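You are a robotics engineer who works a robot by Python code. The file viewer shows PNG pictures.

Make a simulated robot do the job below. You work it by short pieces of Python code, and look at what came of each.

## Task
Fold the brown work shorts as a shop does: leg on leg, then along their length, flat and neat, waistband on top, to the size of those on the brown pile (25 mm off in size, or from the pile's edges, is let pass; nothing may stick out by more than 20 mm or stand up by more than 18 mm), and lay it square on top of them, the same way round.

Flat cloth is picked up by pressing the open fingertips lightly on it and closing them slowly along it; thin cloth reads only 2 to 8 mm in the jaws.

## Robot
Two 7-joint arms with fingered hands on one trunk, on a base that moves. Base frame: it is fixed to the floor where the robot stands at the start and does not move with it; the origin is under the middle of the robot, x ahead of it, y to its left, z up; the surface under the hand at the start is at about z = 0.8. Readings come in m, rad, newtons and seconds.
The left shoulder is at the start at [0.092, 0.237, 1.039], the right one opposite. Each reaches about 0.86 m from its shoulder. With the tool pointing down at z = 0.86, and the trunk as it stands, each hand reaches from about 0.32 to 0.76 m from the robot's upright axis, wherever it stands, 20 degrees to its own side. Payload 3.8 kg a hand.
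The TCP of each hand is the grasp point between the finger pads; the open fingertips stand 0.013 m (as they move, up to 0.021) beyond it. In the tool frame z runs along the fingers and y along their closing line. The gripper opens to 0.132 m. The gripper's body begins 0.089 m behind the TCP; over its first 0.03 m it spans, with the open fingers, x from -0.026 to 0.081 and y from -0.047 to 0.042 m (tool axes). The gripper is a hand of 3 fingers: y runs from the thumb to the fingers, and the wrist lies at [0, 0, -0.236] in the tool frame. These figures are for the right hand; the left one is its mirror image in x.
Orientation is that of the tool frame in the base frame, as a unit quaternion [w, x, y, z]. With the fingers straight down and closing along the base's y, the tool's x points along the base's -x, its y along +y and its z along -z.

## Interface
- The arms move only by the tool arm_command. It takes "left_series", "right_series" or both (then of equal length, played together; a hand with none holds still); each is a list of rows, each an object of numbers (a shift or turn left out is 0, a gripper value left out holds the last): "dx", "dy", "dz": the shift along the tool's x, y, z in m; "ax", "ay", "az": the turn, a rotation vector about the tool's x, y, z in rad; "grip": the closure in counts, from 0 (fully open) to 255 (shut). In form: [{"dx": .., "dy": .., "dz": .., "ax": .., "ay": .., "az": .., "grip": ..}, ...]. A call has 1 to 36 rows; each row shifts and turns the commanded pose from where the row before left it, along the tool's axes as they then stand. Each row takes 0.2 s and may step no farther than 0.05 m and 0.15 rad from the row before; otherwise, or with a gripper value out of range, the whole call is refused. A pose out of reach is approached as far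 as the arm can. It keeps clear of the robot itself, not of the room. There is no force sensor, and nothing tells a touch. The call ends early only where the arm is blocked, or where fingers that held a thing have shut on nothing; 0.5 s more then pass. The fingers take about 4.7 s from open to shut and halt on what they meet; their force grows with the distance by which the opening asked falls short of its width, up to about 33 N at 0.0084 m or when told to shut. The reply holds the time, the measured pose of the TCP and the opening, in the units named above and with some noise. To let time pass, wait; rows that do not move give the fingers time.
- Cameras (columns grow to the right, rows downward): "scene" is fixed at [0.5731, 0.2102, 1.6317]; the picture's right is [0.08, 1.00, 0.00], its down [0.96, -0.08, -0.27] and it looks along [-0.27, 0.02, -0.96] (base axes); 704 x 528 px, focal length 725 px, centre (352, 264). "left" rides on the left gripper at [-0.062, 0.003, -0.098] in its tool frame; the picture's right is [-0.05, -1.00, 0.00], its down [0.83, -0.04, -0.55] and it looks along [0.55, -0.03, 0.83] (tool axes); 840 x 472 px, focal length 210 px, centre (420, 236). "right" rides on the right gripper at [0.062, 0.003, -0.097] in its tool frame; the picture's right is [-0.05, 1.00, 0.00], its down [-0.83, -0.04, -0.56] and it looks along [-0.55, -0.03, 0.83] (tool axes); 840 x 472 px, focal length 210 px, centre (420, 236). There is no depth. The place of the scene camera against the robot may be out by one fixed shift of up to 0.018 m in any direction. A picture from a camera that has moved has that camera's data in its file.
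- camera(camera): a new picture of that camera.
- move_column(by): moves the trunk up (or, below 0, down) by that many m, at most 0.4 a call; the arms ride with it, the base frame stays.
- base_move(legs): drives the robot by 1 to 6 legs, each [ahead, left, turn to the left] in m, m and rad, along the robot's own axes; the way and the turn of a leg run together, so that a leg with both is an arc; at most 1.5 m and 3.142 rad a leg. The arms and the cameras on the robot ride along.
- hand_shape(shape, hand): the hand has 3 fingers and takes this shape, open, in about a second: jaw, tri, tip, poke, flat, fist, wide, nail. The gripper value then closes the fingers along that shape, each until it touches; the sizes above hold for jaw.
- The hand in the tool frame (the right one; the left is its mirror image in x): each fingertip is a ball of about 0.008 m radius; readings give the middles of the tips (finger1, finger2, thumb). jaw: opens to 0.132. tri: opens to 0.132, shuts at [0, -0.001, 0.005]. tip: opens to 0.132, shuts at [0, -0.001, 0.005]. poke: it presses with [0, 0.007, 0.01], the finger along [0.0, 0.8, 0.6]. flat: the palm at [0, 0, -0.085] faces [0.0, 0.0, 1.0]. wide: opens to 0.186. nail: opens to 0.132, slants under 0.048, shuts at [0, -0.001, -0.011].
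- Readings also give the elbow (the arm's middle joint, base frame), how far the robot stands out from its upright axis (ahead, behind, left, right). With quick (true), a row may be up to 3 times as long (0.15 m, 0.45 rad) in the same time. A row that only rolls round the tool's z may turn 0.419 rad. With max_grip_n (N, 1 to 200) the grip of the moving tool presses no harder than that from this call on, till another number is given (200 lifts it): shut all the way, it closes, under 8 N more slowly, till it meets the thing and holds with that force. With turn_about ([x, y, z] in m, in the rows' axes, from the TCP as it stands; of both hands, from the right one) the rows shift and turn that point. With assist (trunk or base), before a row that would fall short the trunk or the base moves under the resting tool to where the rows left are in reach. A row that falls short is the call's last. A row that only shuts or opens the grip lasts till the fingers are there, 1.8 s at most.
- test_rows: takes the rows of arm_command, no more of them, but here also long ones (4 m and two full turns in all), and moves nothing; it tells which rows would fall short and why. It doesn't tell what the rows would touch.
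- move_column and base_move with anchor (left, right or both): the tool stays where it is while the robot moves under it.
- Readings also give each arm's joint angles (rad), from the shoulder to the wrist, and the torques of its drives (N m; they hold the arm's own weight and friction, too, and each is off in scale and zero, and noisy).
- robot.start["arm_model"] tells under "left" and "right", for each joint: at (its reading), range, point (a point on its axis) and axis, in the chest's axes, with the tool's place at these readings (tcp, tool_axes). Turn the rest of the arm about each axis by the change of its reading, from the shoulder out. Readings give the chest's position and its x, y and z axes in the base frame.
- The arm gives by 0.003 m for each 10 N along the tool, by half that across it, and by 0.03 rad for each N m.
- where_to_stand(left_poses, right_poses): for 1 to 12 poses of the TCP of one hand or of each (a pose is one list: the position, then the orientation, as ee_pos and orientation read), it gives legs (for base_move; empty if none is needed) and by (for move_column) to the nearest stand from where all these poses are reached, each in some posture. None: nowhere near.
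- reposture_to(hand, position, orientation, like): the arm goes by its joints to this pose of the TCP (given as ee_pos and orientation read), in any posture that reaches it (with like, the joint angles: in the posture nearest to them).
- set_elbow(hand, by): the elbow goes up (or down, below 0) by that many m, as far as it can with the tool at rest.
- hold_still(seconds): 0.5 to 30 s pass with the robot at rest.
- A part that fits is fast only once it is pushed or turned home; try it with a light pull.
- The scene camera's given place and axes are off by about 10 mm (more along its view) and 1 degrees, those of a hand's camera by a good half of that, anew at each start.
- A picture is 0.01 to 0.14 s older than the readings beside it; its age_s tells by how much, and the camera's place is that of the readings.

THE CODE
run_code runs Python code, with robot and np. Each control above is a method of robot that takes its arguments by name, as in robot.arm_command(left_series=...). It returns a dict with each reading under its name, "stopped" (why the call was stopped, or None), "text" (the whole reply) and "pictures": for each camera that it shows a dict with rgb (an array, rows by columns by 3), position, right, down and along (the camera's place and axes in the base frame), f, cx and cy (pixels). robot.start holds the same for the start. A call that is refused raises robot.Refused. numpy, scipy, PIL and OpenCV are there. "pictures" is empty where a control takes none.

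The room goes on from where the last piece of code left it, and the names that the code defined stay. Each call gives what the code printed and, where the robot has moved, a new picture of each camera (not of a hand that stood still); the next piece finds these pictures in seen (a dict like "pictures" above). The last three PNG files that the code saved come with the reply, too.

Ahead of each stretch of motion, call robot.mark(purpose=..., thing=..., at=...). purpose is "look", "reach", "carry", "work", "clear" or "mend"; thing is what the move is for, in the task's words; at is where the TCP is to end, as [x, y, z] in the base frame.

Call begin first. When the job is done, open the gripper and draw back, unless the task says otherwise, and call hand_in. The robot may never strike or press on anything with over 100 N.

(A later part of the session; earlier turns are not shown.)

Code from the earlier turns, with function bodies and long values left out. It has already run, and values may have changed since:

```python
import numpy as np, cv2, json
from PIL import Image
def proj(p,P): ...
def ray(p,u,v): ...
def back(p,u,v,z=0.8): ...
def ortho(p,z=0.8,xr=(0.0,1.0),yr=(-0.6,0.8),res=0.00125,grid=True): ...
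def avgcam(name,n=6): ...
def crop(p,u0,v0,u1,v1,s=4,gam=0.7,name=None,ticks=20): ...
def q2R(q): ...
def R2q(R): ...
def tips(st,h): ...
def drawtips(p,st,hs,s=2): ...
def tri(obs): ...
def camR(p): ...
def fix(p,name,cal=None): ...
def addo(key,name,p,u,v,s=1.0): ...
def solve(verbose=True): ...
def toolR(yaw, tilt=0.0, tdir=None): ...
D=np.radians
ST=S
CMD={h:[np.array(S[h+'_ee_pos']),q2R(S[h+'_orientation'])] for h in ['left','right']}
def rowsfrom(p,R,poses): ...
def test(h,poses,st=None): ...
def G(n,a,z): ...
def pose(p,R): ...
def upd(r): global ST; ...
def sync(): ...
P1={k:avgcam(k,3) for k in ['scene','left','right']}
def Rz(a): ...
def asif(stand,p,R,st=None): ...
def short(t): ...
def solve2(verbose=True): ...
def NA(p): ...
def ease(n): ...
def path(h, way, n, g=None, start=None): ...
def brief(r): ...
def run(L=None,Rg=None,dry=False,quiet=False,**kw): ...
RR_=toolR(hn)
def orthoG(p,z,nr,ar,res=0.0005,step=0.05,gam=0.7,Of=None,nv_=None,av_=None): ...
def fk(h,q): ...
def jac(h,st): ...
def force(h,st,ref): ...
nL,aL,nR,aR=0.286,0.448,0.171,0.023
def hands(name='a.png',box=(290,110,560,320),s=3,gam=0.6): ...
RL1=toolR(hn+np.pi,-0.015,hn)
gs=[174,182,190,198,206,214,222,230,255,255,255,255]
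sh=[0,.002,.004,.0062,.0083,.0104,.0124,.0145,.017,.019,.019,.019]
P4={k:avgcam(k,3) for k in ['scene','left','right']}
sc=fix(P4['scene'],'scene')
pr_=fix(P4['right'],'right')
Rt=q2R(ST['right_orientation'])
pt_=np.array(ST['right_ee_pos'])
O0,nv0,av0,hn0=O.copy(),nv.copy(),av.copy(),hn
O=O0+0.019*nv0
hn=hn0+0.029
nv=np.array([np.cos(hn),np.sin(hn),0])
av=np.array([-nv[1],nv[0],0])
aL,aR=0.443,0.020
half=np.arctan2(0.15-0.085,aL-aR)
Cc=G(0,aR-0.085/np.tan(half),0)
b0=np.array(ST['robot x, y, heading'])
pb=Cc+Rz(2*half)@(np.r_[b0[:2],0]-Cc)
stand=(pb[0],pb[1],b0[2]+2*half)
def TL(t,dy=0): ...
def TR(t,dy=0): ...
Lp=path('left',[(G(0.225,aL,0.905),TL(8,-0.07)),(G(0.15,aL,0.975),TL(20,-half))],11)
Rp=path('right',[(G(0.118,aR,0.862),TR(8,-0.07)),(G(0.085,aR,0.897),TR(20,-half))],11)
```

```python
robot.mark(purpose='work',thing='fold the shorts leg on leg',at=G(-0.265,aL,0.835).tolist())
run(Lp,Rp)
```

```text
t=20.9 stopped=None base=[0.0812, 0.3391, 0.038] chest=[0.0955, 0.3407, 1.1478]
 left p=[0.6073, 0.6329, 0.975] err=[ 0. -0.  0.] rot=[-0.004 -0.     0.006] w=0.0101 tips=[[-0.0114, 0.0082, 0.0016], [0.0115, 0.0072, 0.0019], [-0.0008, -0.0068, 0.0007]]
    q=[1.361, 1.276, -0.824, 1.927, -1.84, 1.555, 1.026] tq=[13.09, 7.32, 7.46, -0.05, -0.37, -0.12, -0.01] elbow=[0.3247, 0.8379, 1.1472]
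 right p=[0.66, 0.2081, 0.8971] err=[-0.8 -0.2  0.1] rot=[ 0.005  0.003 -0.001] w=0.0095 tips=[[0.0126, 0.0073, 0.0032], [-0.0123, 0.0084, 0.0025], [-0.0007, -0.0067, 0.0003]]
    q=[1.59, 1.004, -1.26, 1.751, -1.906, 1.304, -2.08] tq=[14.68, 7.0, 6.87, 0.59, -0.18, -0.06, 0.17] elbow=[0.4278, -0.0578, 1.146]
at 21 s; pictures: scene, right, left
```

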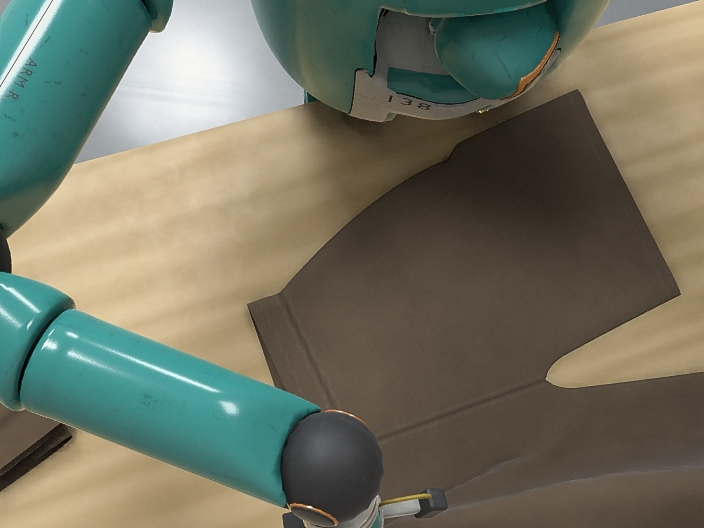

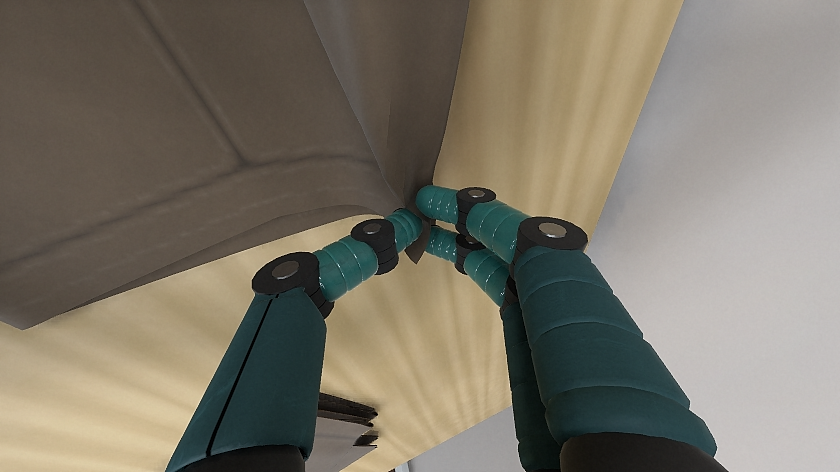

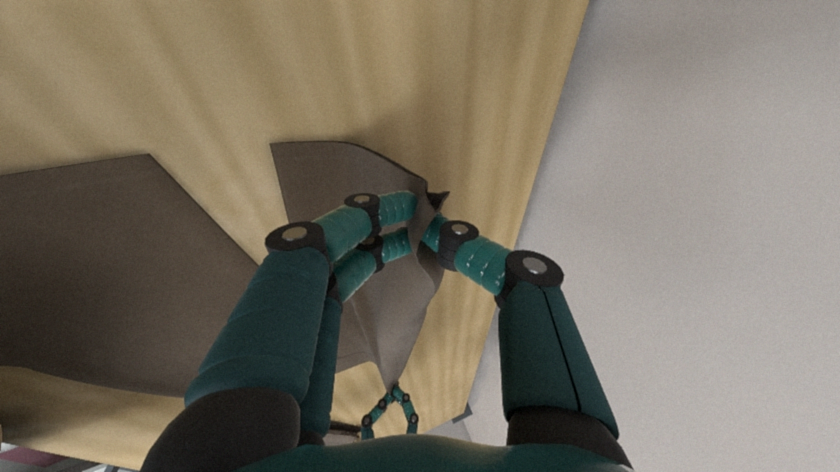

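```python
def leg_to(x,y,th):
    b=np.array(ST['robot x, y, heading']); d=Rz(-b[2])@np.array([x-b[0],y-b[1],0]); w=th-b[2]
    k=1 if abs(w)<1e-6 else (w/2)/np.sin(w/2); v=Rz(-w/2)@d*k
    return [float(v[0]),float(v[1]),float(w)]
def drive(x,y,th,**kw):
    b0=np.array(ST['robot x, y, heading']); r=upd(robot.base_move(legs=[leg_to(x,y,th)],**kw)); b1=np.array(r['robot x, y, heading'])
    if 'anchor' not in kw:
        M=Rz(b1[2]-b0[2])
        for h in CMD: CMD[h]=[np.r_[b1[:2],0]+M@(CMD[h][0]-np.r_[b0[:2],0]),M@CMD[h][1]]
    print(brief(r)); return r
print(leg_to(*stand)); drive(*stand)
print(NA(np.array(ST['left_ee_pos'])),NA(np.array(ST['right_ee_pos'])))
```

```text
[-0.21656959234409628, -0.19009745221435248, 0.3049433538985495]
t=23.9 stopped=None base=[-0.097, 0.1173, 0.352] chest=[-0.0816, 0.1198, 1.1477]
 left p=[0.3168, 0.5533, 0.9746] err=[ 4.2 -5.9 -0.4] rot=[-0.003 -0.003 -0.001] w=0.0101 tips=[[-0.0112, 0.0072, 0.0018], [0.0115, 0.0072, 0.0019], [-0.0008, -0.0068, 0.0007]]
    q=[1.361, 1.278, -0.824, 1.929, -1.838, 1.555, 1.026] tq=[12.69, 8.32, 7.51, -0.14, -0.39, -0.04, -0.01] elbow=[-0.0139, 0.6629, 1.147]
 right p=[0.4968, 0.1647, 0.8967] err=[ 2.1 -7.2 -0.3] rot=[ 0.002  0.005 -0.006] w=0.0091 tips=[[0.0126, 0.0073, 0.0032], [-0.0123, 0.0084, 0.0025], [-0.0002, -0.0071, -0.0005]]
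    q=[1.59, 1.004, -1.26, 1.751, -1.908, 1.304, -2.08] tq=[15.41, 6.61, 6.46, 0.15, -0.1, 0.05, 0.14] elbow=[0.3561, -0.1601, 1.1459]

[-0.1512  0.4461  0.9746] [-0.0847  0.0231  0.8967]
at 24 s; pictures: scene, right, left
```

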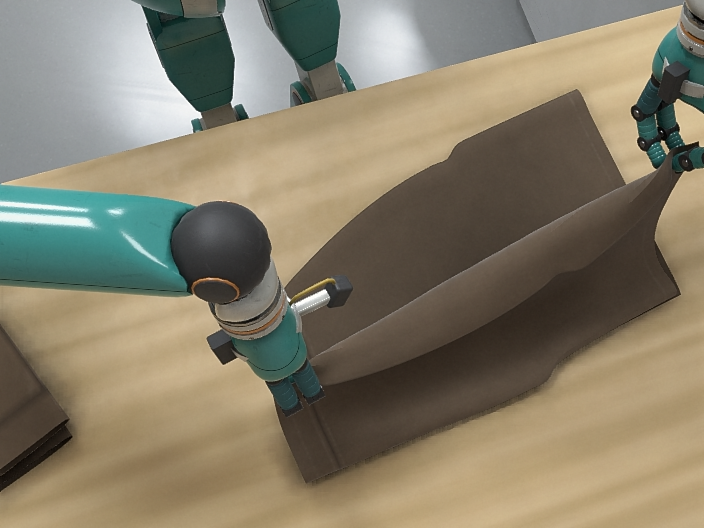

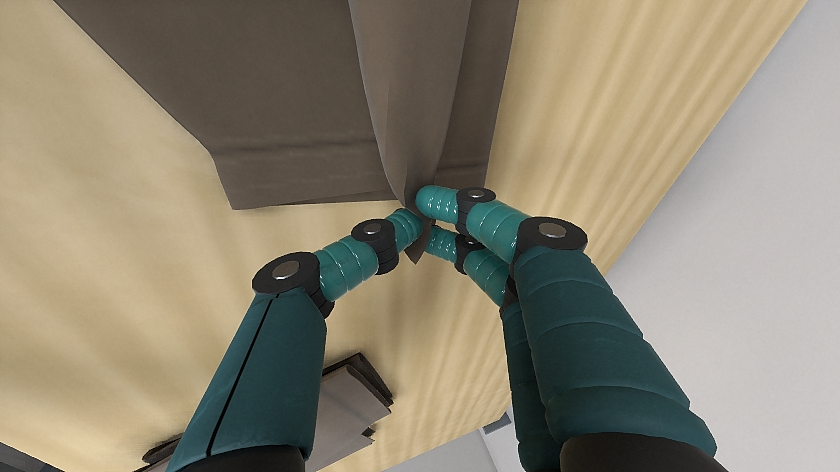

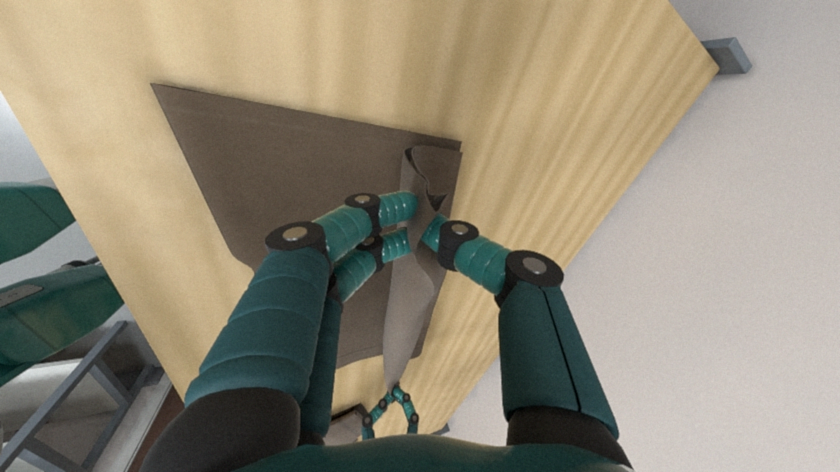

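```python
sync()
aL,aR=0.448,0.023
Lp=path('left',[(G(-0.225,aL,0.905),TL(35,0.06)),(G(-0.262,aL,0.843),TL(42))],11); Rp=path('right',[(G(-0.122,aR,0.866),TR(35,0.06)),(G(-0.144,aR,0.836),TR(42))],11)
t=robot.test_rows(left_series=rowsfrom(*CMD['left'],Lp),right_series=rowsfrom(*CMD['right'],Rp))['text']; print(t)
if t.startswith('every'):
    run(Lp,Rp)
    P5={k:avgcam(k,3) for k in ['scene','left','right']}; S5=ST
    Image.fromarray(orthoG(fix(P5['scene'],'scene'),0.808,(-0.37,0.06),(-0.04,0.53),res=0.0005)).save('a.png')
    hands('b.png',box=(250,60,600,320),s=2);
```

```text
every row is in reach
left fingertips at the last pose, as now bent (base frame): [[0.202, 0.535, 0.837], [0.209, 0.512, 0.837], [0.215, 0.526, 0.847]]
right fingertips at the last pose, as now bent (base frame): [[0.443, 0.162, 0.839], [0.45, 0.139, 0.839], [0.434, 0.147, 0.831]]
t=26.6 stopped=None base=[-0.097, 0.1172, 0.352] chest=[-0.0818, 0.1194, 1.1475]
 left p=[0.2097, 0.5238, 0.8433] err=[ 0.  -0.9  0.3] rot=[0.002 0.    0.002] w=0.0098 tips=[[-0.0112, 0.0072, 0.0018], [0.0115, 0.0072, 0.0019], [-0.0008, -0.0068, 0.0007]]
    q=[0.702, 1.503, -0.908, 2.484, -2.791, 1.096, 1.442] tq=[5.83, 10.2, 5.17, 1.5, -0.59, 0.27, 0.02] elbow=[-0.1451, 0.6802, 1.11]
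 right p=[0.4391, 0.1488, 0.8368] err=[-0.7  0.4  0.8] rot=[ 0.001 -0.002  0.001] w=0.0088 tips=[[0.0126, 0.0073, 0.0032], [-0.0123, 0.0084, 0.0025], [0.0001, -0.0056, -0.0009]]
    q=[1.363, 0.986, -1.391, 2.164, -2.683, 1.429, -1.433] tq=[11.6, 7.15, 5.07, 1.19, -0.45, 0.45, 0.18] elbow=[0.3419, -0.1811, 1.081]
at 27 s; pictures: scene, right, left, a.png, b.png
```

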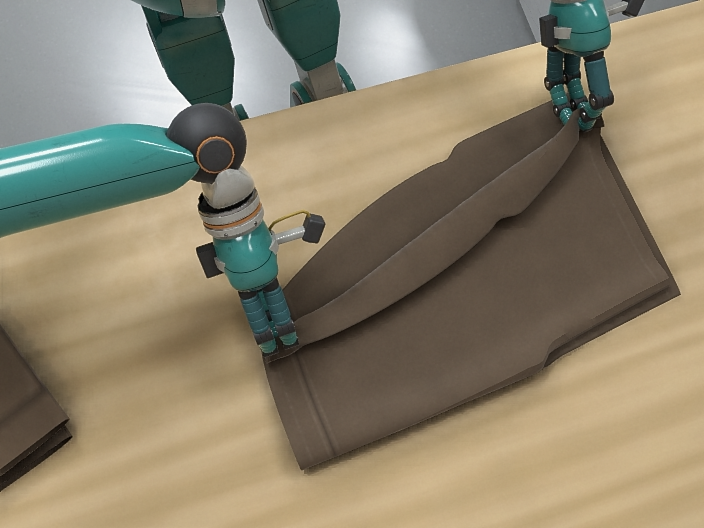

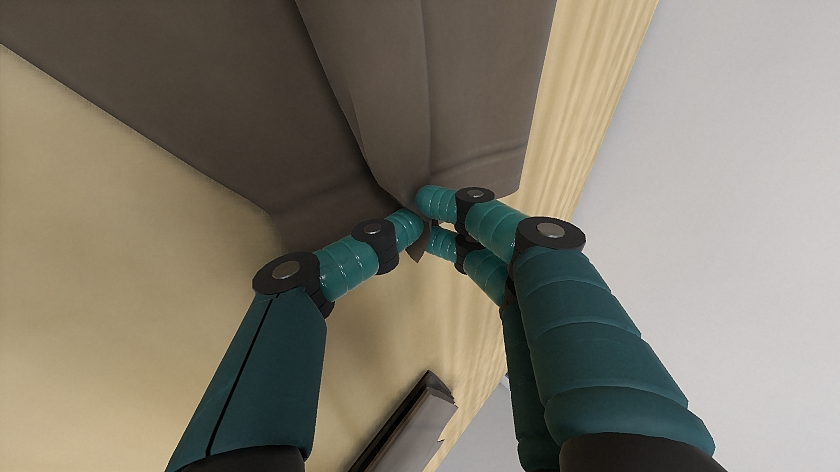

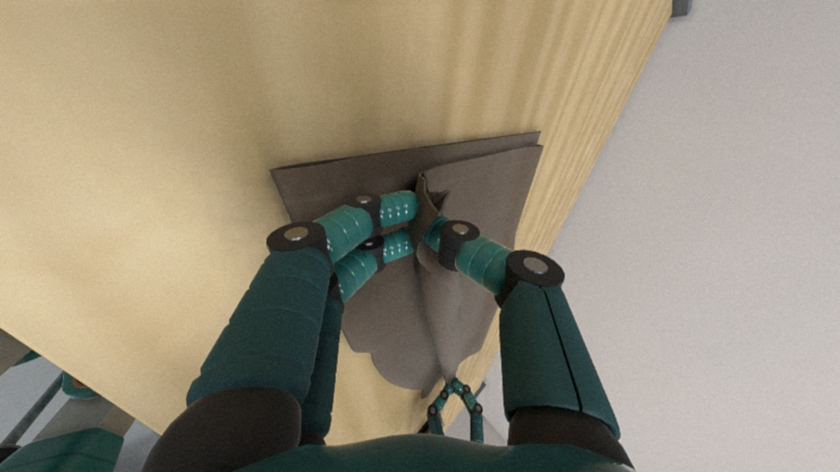

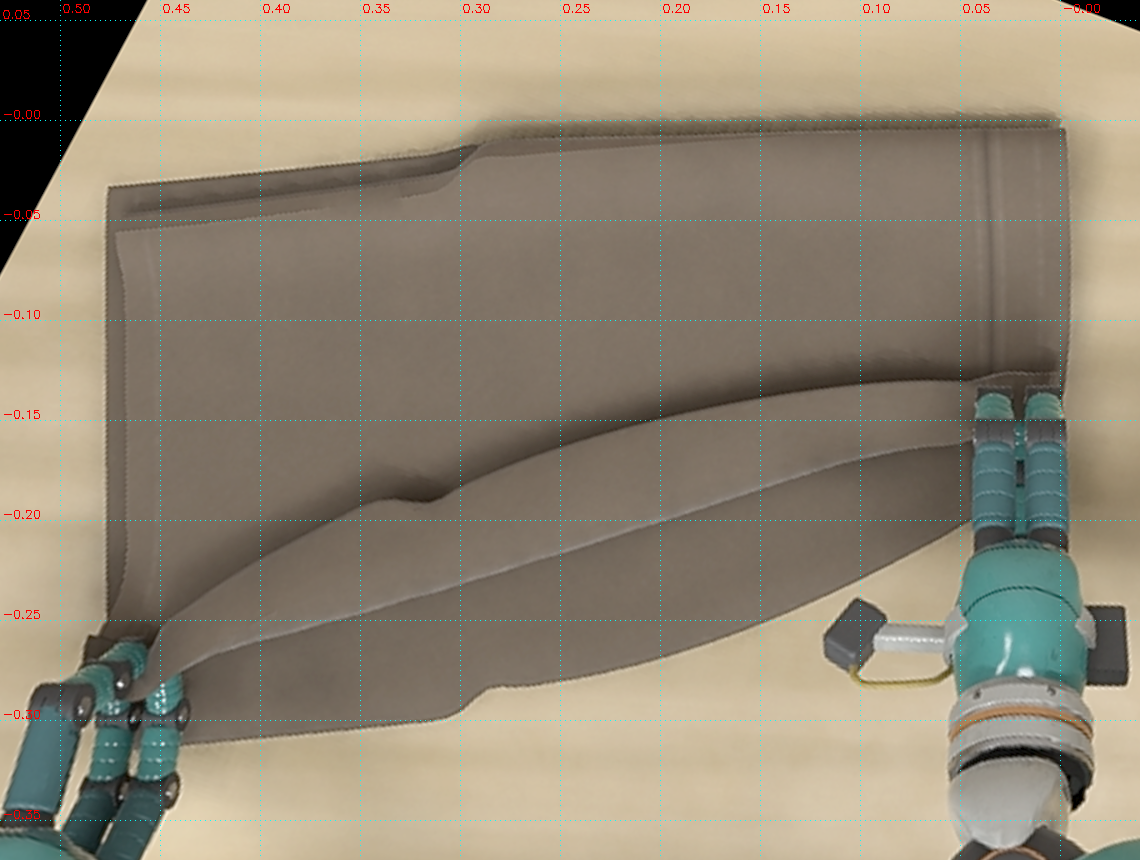

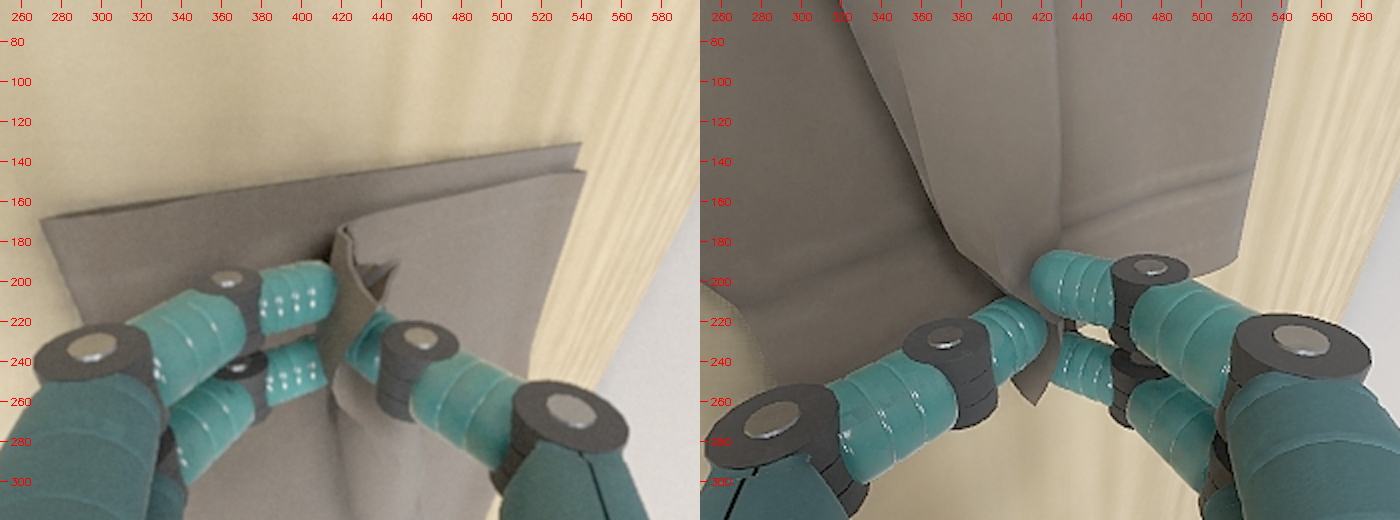

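```python
robot.mark(purpose='mend',thing='lay the top leg of the shorts square on the other',at=G(-0.236,0.453,0.84).tolist())
aL,aR=0.452,0.027
upL=[(G(-0.185,0.45,0.945),TL(32)),(G(-0.10,aL,1.0),TL(24)),(G(-0.02,aL,1.012),TL(18))]
upR=[(G(-0.11,0.025,0.885),TR(32)),(G(-0.06,aR,0.918),TR(24)),(G(-0.012,aR,0.925),TR(18))]
Lp=path('left',upL,11); Rp=path('right',upR,11)
dnL=[(G(-0.09,aL,0.99),TL(24)),(G(-0.165,aL,0.945),TL(32)),(G(-0.205,aL,0.895),TL(38))]
dnR=[(G(-0.055,aR,0.915),TR(24)),(G(-0.098,aR,0.889),TR(32)),(G(-0.12,aR,0.864),TR(38))]
Lp+=path('left',dnL,10,start=Lp[-1]); Rp+=path('right',dnR,10,start=Rp[-1])
t=robot.test_rows(left_series=rowsfrom(*CMD['left'],Lp),right_series=rowsfrom(*CMD['right'],Rp))['text']; print(t)
def top(name='a.png',z=0.808,nr=(-0.37,0.06),ar=(-0.04,0.53)):
    p=avgcam('scene',3); Image.fromarray(orthoG(fix(p,'scene'),z,nr,ar,res=0.0005)).save(name); return p
if t.startswith('every'):
    run(Lp,Rp); top();
```

```text
every row is in reach
left fingertips at the last pose, as now bent (base frame): [[0.256, 0.554, 0.889], [0.262, 0.531, 0.889], [0.269, 0.545, 0.899]]
right fingertips at the last pose, as now bent (base frame): [[0.465, 0.173, 0.866], [0.472, 0.149, 0.866], [0.457, 0.158, 0.86]]
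t=31.8 stopped=None base=[-0.0971, 0.1172, 0.352] chest=[-0.082, 0.1193, 1.1482]
 left p=[0.2625, 0.5434, 0.8952] err=[-0.9 -0.8  0.2] rot=[0.001 0.003 0.005] w=0.0095 tips=[[-0.0112, 0.0072, 0.0018], [0.0115, 0.0072, 0.0019], [-0.0008, -0.0068, 0.0007]]
    q=[0.948, 1.494, -0.85, 2.34, -2.375, 1.126, 1.223] tq=[8.48, 10.15, 6.49, 0.91, -0.55, -0.17, 0.0] elbow=[-0.1109, 0.6811, 1.1322]
 right p=[0.461, 0.159, 0.8645] err=[-0.7  0.2  0.5] rot=[ 0.002 -0.001 -0.001] w=0.008 tips=[[0.0122, 0.006, 0.0027], [-0.0123, 0.0084, 0.0025], [-0.0003, -0.0053, 0.0003]]
    q=[1.449, 0.997, -1.339, 2.084, -2.482, 1.388, -1.532] tq=[13.29, 6.85, 5.44, 1.13, -0.47, 0.1, 0.08] elbow=[0.3489, -0.1742, 1.1071]
at 32 s; pictures: scene, right, left, a.png
```

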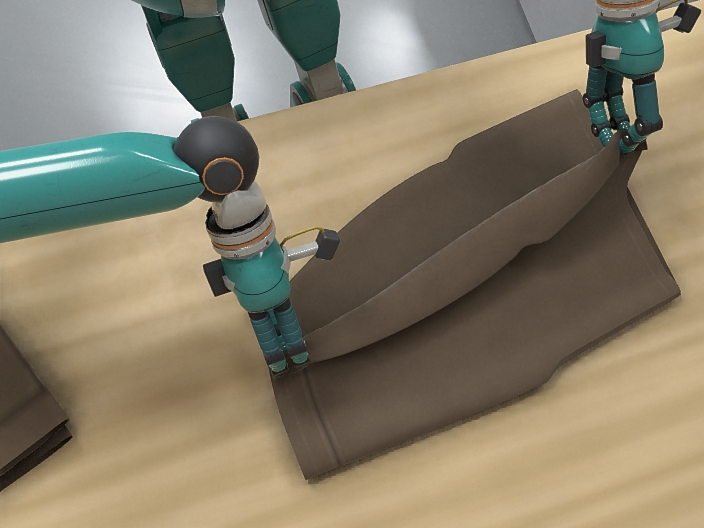

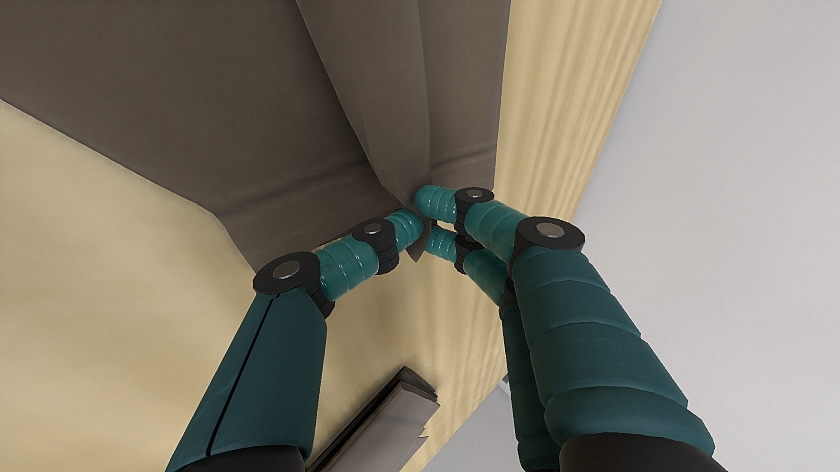

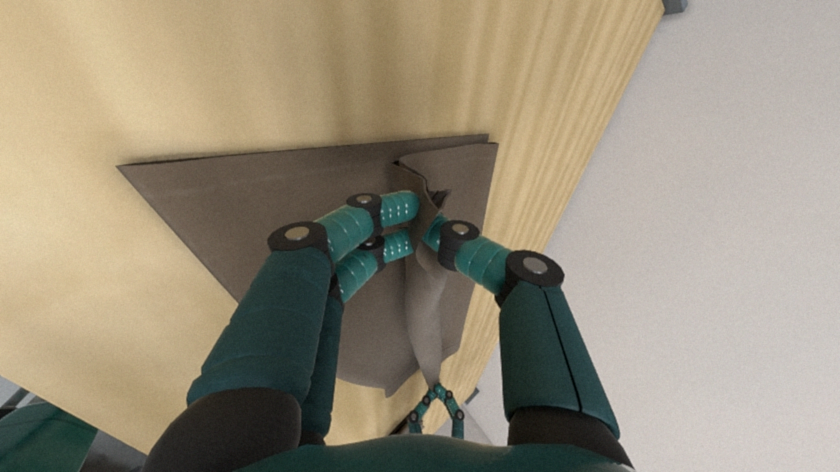

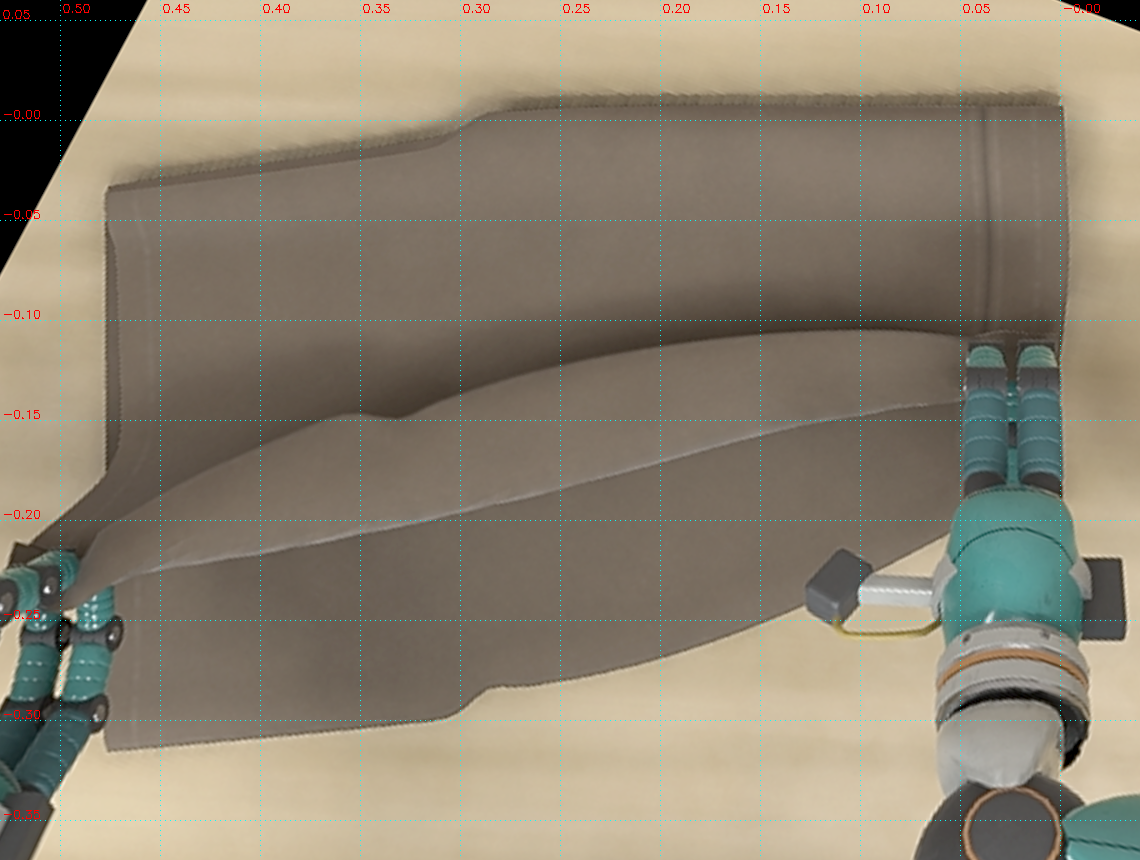

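```python
robot.mark(purpose='work',thing='fold the shorts leg on leg',at=G(-0.24,0.453,0.84).tolist())
aL=0.454
run(path('left',[(G(-0.241,aL,0.838),TL(42))],5),path('right',[(G(-0.142,aR,0.833),TR(42))],5)); top(); hands('b.png',box=(250,60,600,320),s=2);
```

```text
t=33.5 stopped=None base=[-0.097, 0.1172, 0.352] chest=[-0.082, 0.1192, 1.1485]
 left p=[0.2279, 0.5352, 0.8379] err=[-0.3 -1.  -0.1] rot=[-0.003  0.002 -0.002] w=0.0095 tips=[[-0.0112, 0.0072, 0.0018], [0.0115, 0.0072, 0.0019], [-0.0008, -0.0068, 0.0007]]
    q=[0.735, 1.482, -0.92, 2.403, -2.752, 1.042, 1.396] tq=[6.94, 9.93, 5.59, 1.47, -0.51, 0.13, -0.02] elbow=[-0.1381, 0.6791, 1.108]
 right p=[0.4403, 0.1526, 0.8332] err=[-0.3 -0.2  0.2] rot=[-0.001 -0.001  0.003] w=0.008 tips=[[0.0122, 0.006, 0.0027], [-0.0123, 0.0084, 0.0025], [-0.0003, -0.0053, 0.0003]]
    q=[1.365, 0.969, -1.403, 2.142, -2.686, 1.421, -1.431] tq=[12.66, 5.96, 4.95, 1.71, -0.33, 0.37, 0.15] elbow=[0.343, -0.1761, 1.08]
at 34 s; pictures: scene, right, left, a.png, b.png
```

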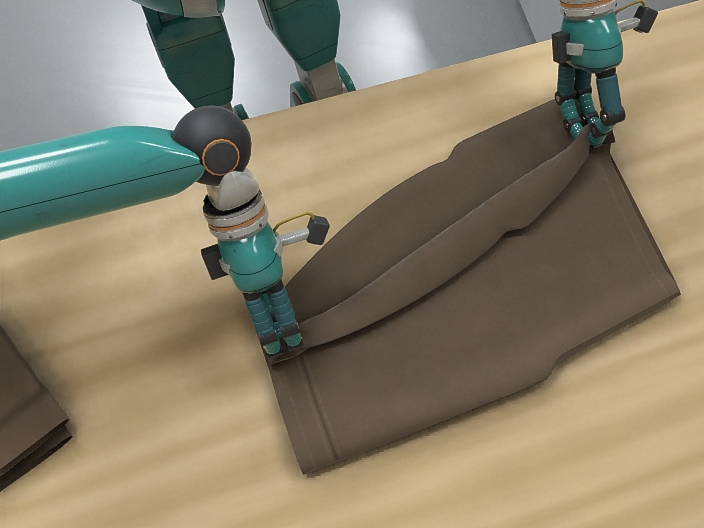

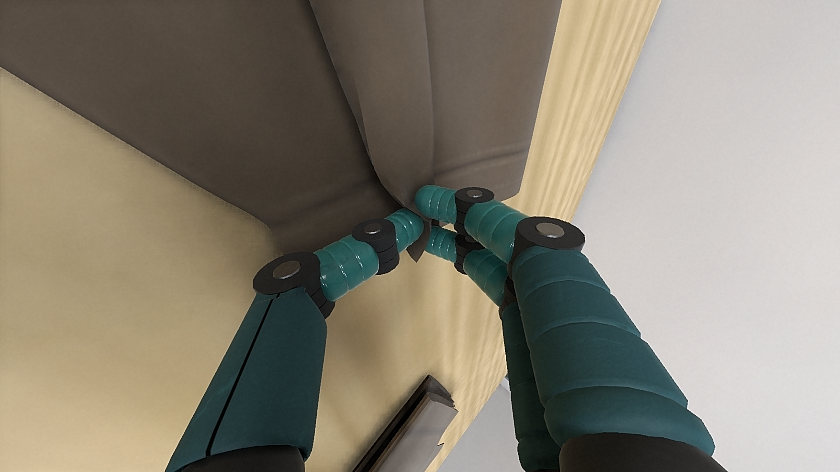

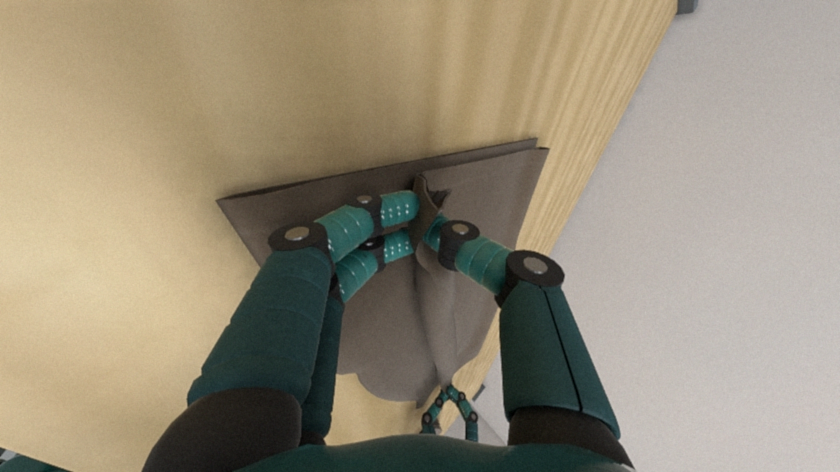

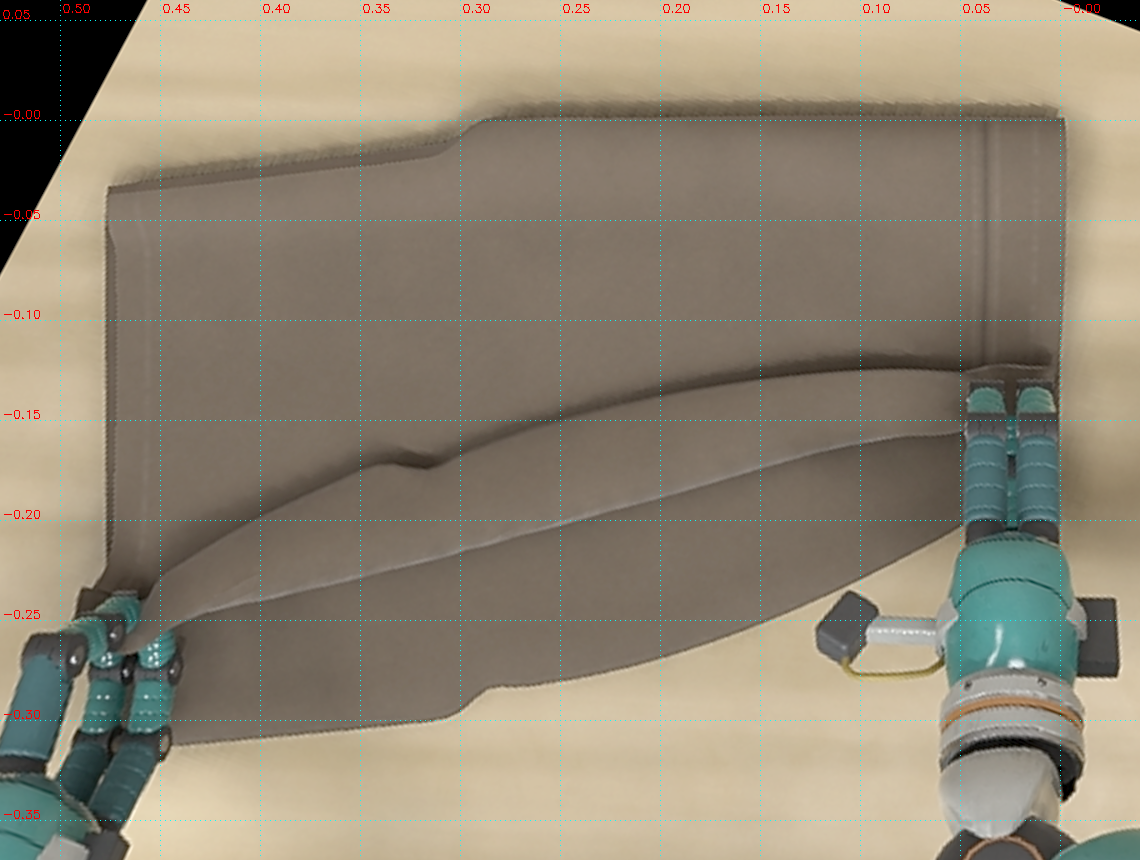

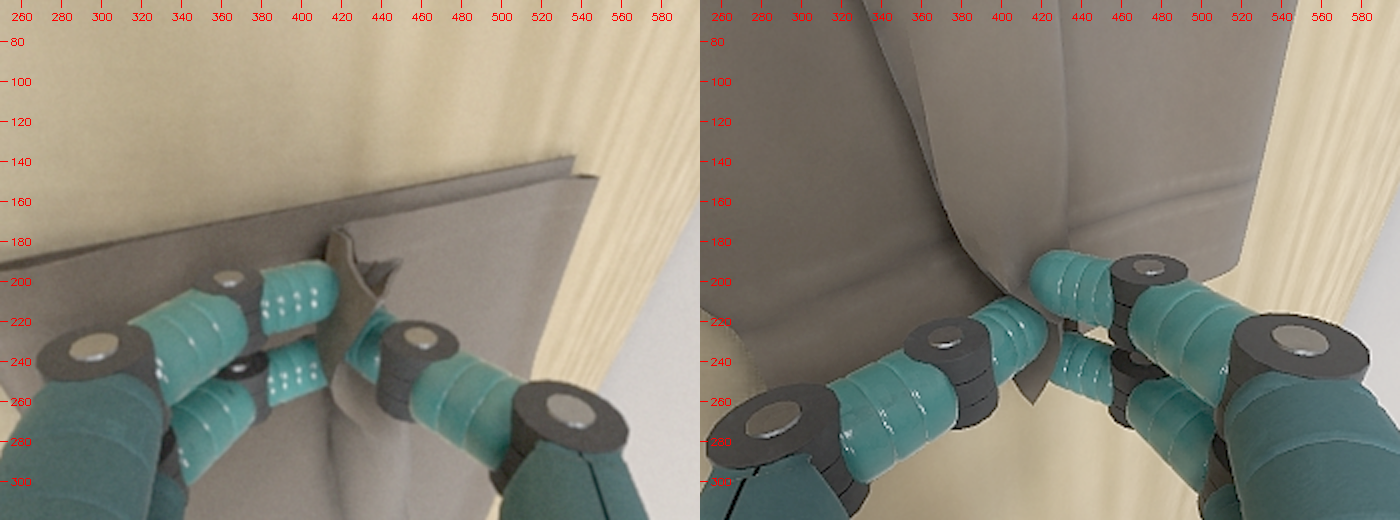

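```python
def wid(g): return 0.132*(1-g/255)
def bylow(h,plow,R,g):
    s=1 if h=='left' else -1   # lower digit: fingers (left), thumb (right)
    return (np.array(plow)-R@np.array([0,s*(wid(g)/2+0.008),0.003]),R,g)
def rel_path(h,n0,a,z0,T,dn):
    out=[]
    for g,n,z,t in [(235,0,0,42),(222,0,0,42),(208,-0.004,0.001,41),(197,-0.014,0.002,38),(195,-0.03,0.003,33),(195,-0.048,0.003,27),(195,-0.066,0.003,21),(195,-0.084,0.004,15),(195,-0.1,0.008,10),(195,-0.108,0.025,6),(195,-0.105,0.05,3),(195,-0.095,0.07,0)]:
        out.append(bylow(h,G(n0+n*dn,a,z0+z),T(t),g))
    return out
Lp=rel_path('left',-0.245,aL,0.831,TL,1.0); Rp=rel_path('right',-0.146,aR,0.826,TR,0.9)
t=robot.test_rows(left_series=rowsfrom(*CMD['left'],Lp),right_series=rowsfrom(*CMD['right'],Rp))['text']; print(t)
if t.startswith('every'):
    robot.mark(purpose='clear',thing='the folded leg of the shorts',at=Lp[-1][0].tolist())
    run(Lp,Rp); top();
```

```text
every row is in reach
left fingertips at the last pose, as now bent (base frame): [[0.146, 0.524, 0.902], [0.152, 0.501, 0.902], [0.162, 0.517, 0.903]]
right fingertips at the last pose, as now bent (base frame): [[0.379, 0.148, 0.896], [0.387, 0.125, 0.896], [0.371, 0.133, 0.898]]
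t=36.8 stopped=None base=[-0.097, 0.1172, 0.352] chest=[-0.0817, 0.1192, 1.1481]
 left p=[0.1555, 0.5141, 0.9046] err=[-0.2 -1.4  0.6] rot=[ 0.003  0.    -0.001] w=0.0304 tips=[[-0.011, 0.0234, 0.0054], [0.0124, 0.0237, 0.0049], [-0.0003, -0.0246, 0.0038]]
    q=[1.147, 1.508, -0.848, 2.253, -1.571, 1.51, 0.965] tq=[9.5, 8.9, 6.57, 0.32, -0.05, 0.08, 0.04] elbow=[-0.093, 0.68, 1.1591]
 right p=[0.377, 0.1345, 0.8996] err=[-0.1 -0.2  0.6] rot=[ 0.004  0.005 -0.004] w=0.0304 tips=[[0.0122, 0.0237, 0.0049], [-0.0121, 0.0243, 0.0045], [0.0005, -0.0245, 0.0037]]
    q=[1.576, 1.016, -1.203, 1.92, -1.604, 1.538, -1.824] tq=[13.73, 5.23, 5.76, 0.65, 0.19, -0.04, 0.17] elbow=[0.3551, -0.165, 1.1462]
at 37 s; pictures: scene, right, left, a.png
```

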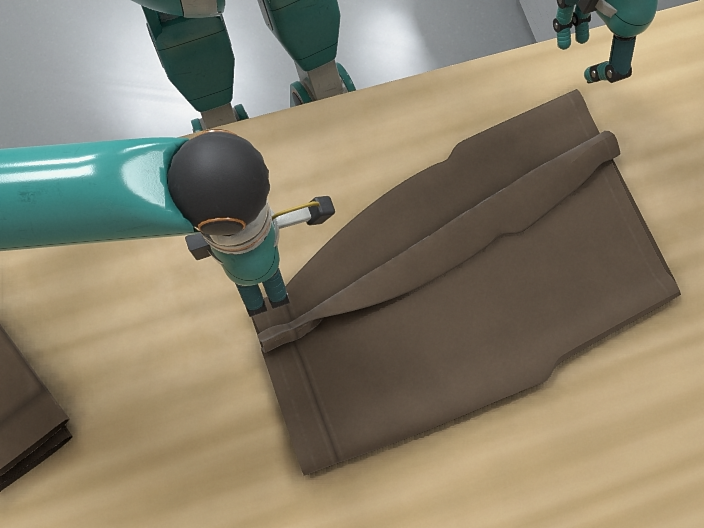

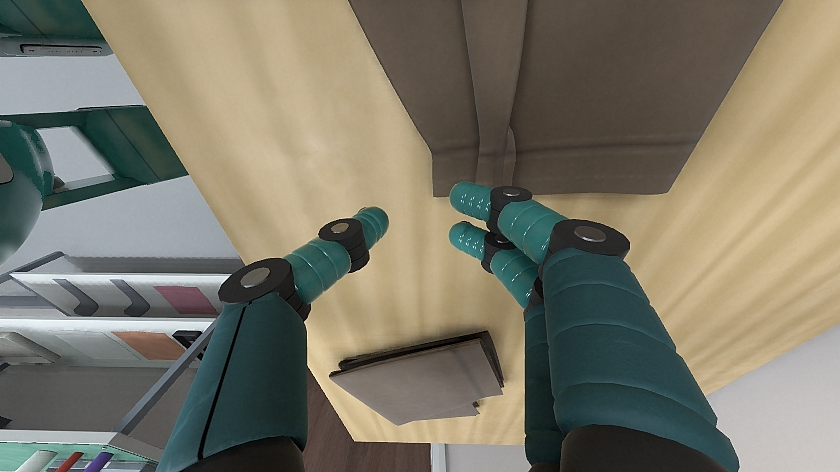

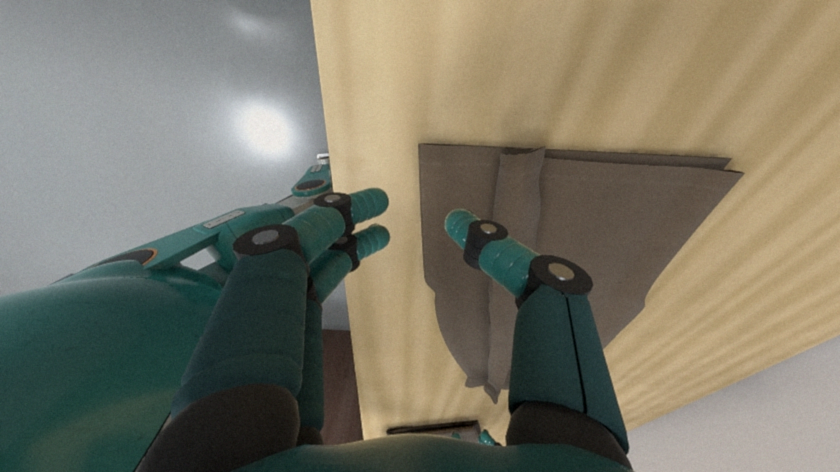

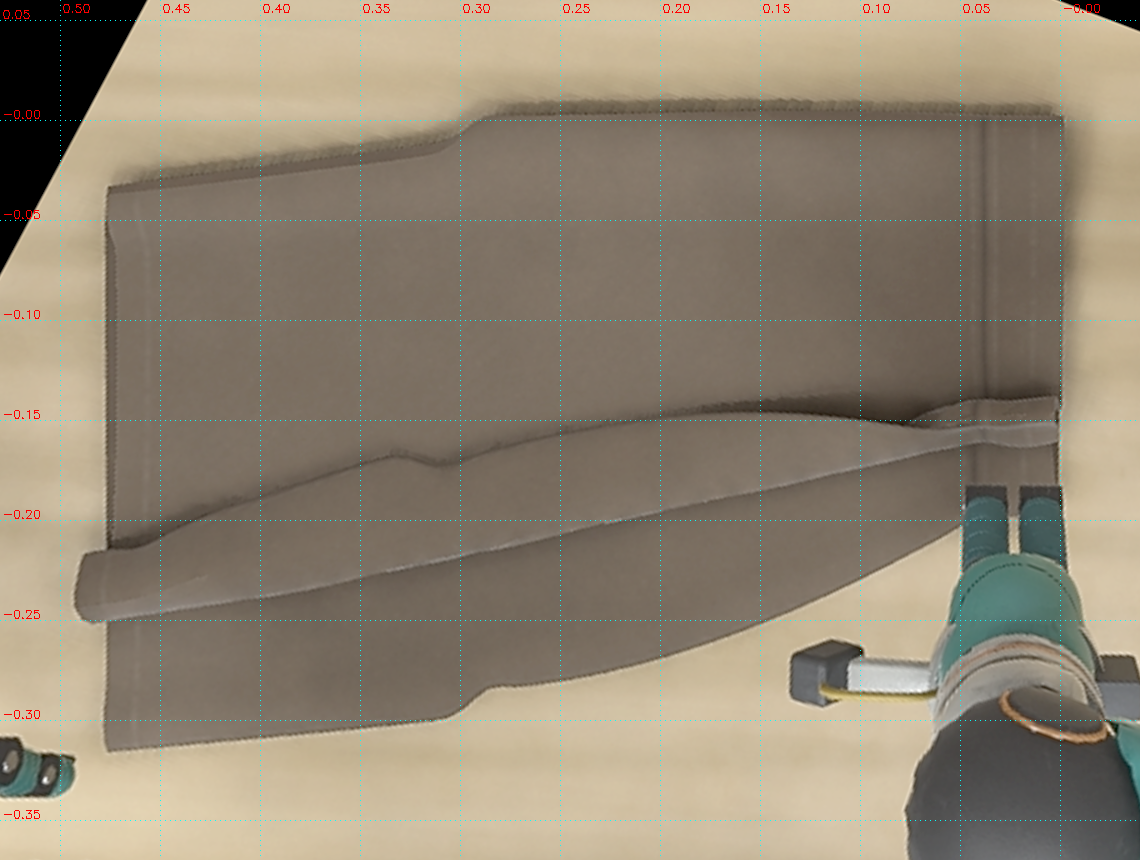

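```python
P6={k:avgcam(k,5) for k in ['scene','left','right']}; S6=ST
def enh(im,lo=1,hi=99):
    a,b=np.percentile(im,[lo,hi]); return np.clip((im.astype('f4')-a)/(b-a)*255,0,255).astype('u1')
Image.fromarray(np.hstack([crop(P6['scene'],235,270,385,390,6,0.6),crop(P6['scene'],520,90,670,210,6,0.6)])).save('a.png')
crop(P6['right'],400,0,600,220,5,0.6,name='b.png')
crop(P6['left'],400,120,620,420,4,0.6,name='c.png')
```

```text
at 37 s; pictures: a.png, b.png, c.png
```

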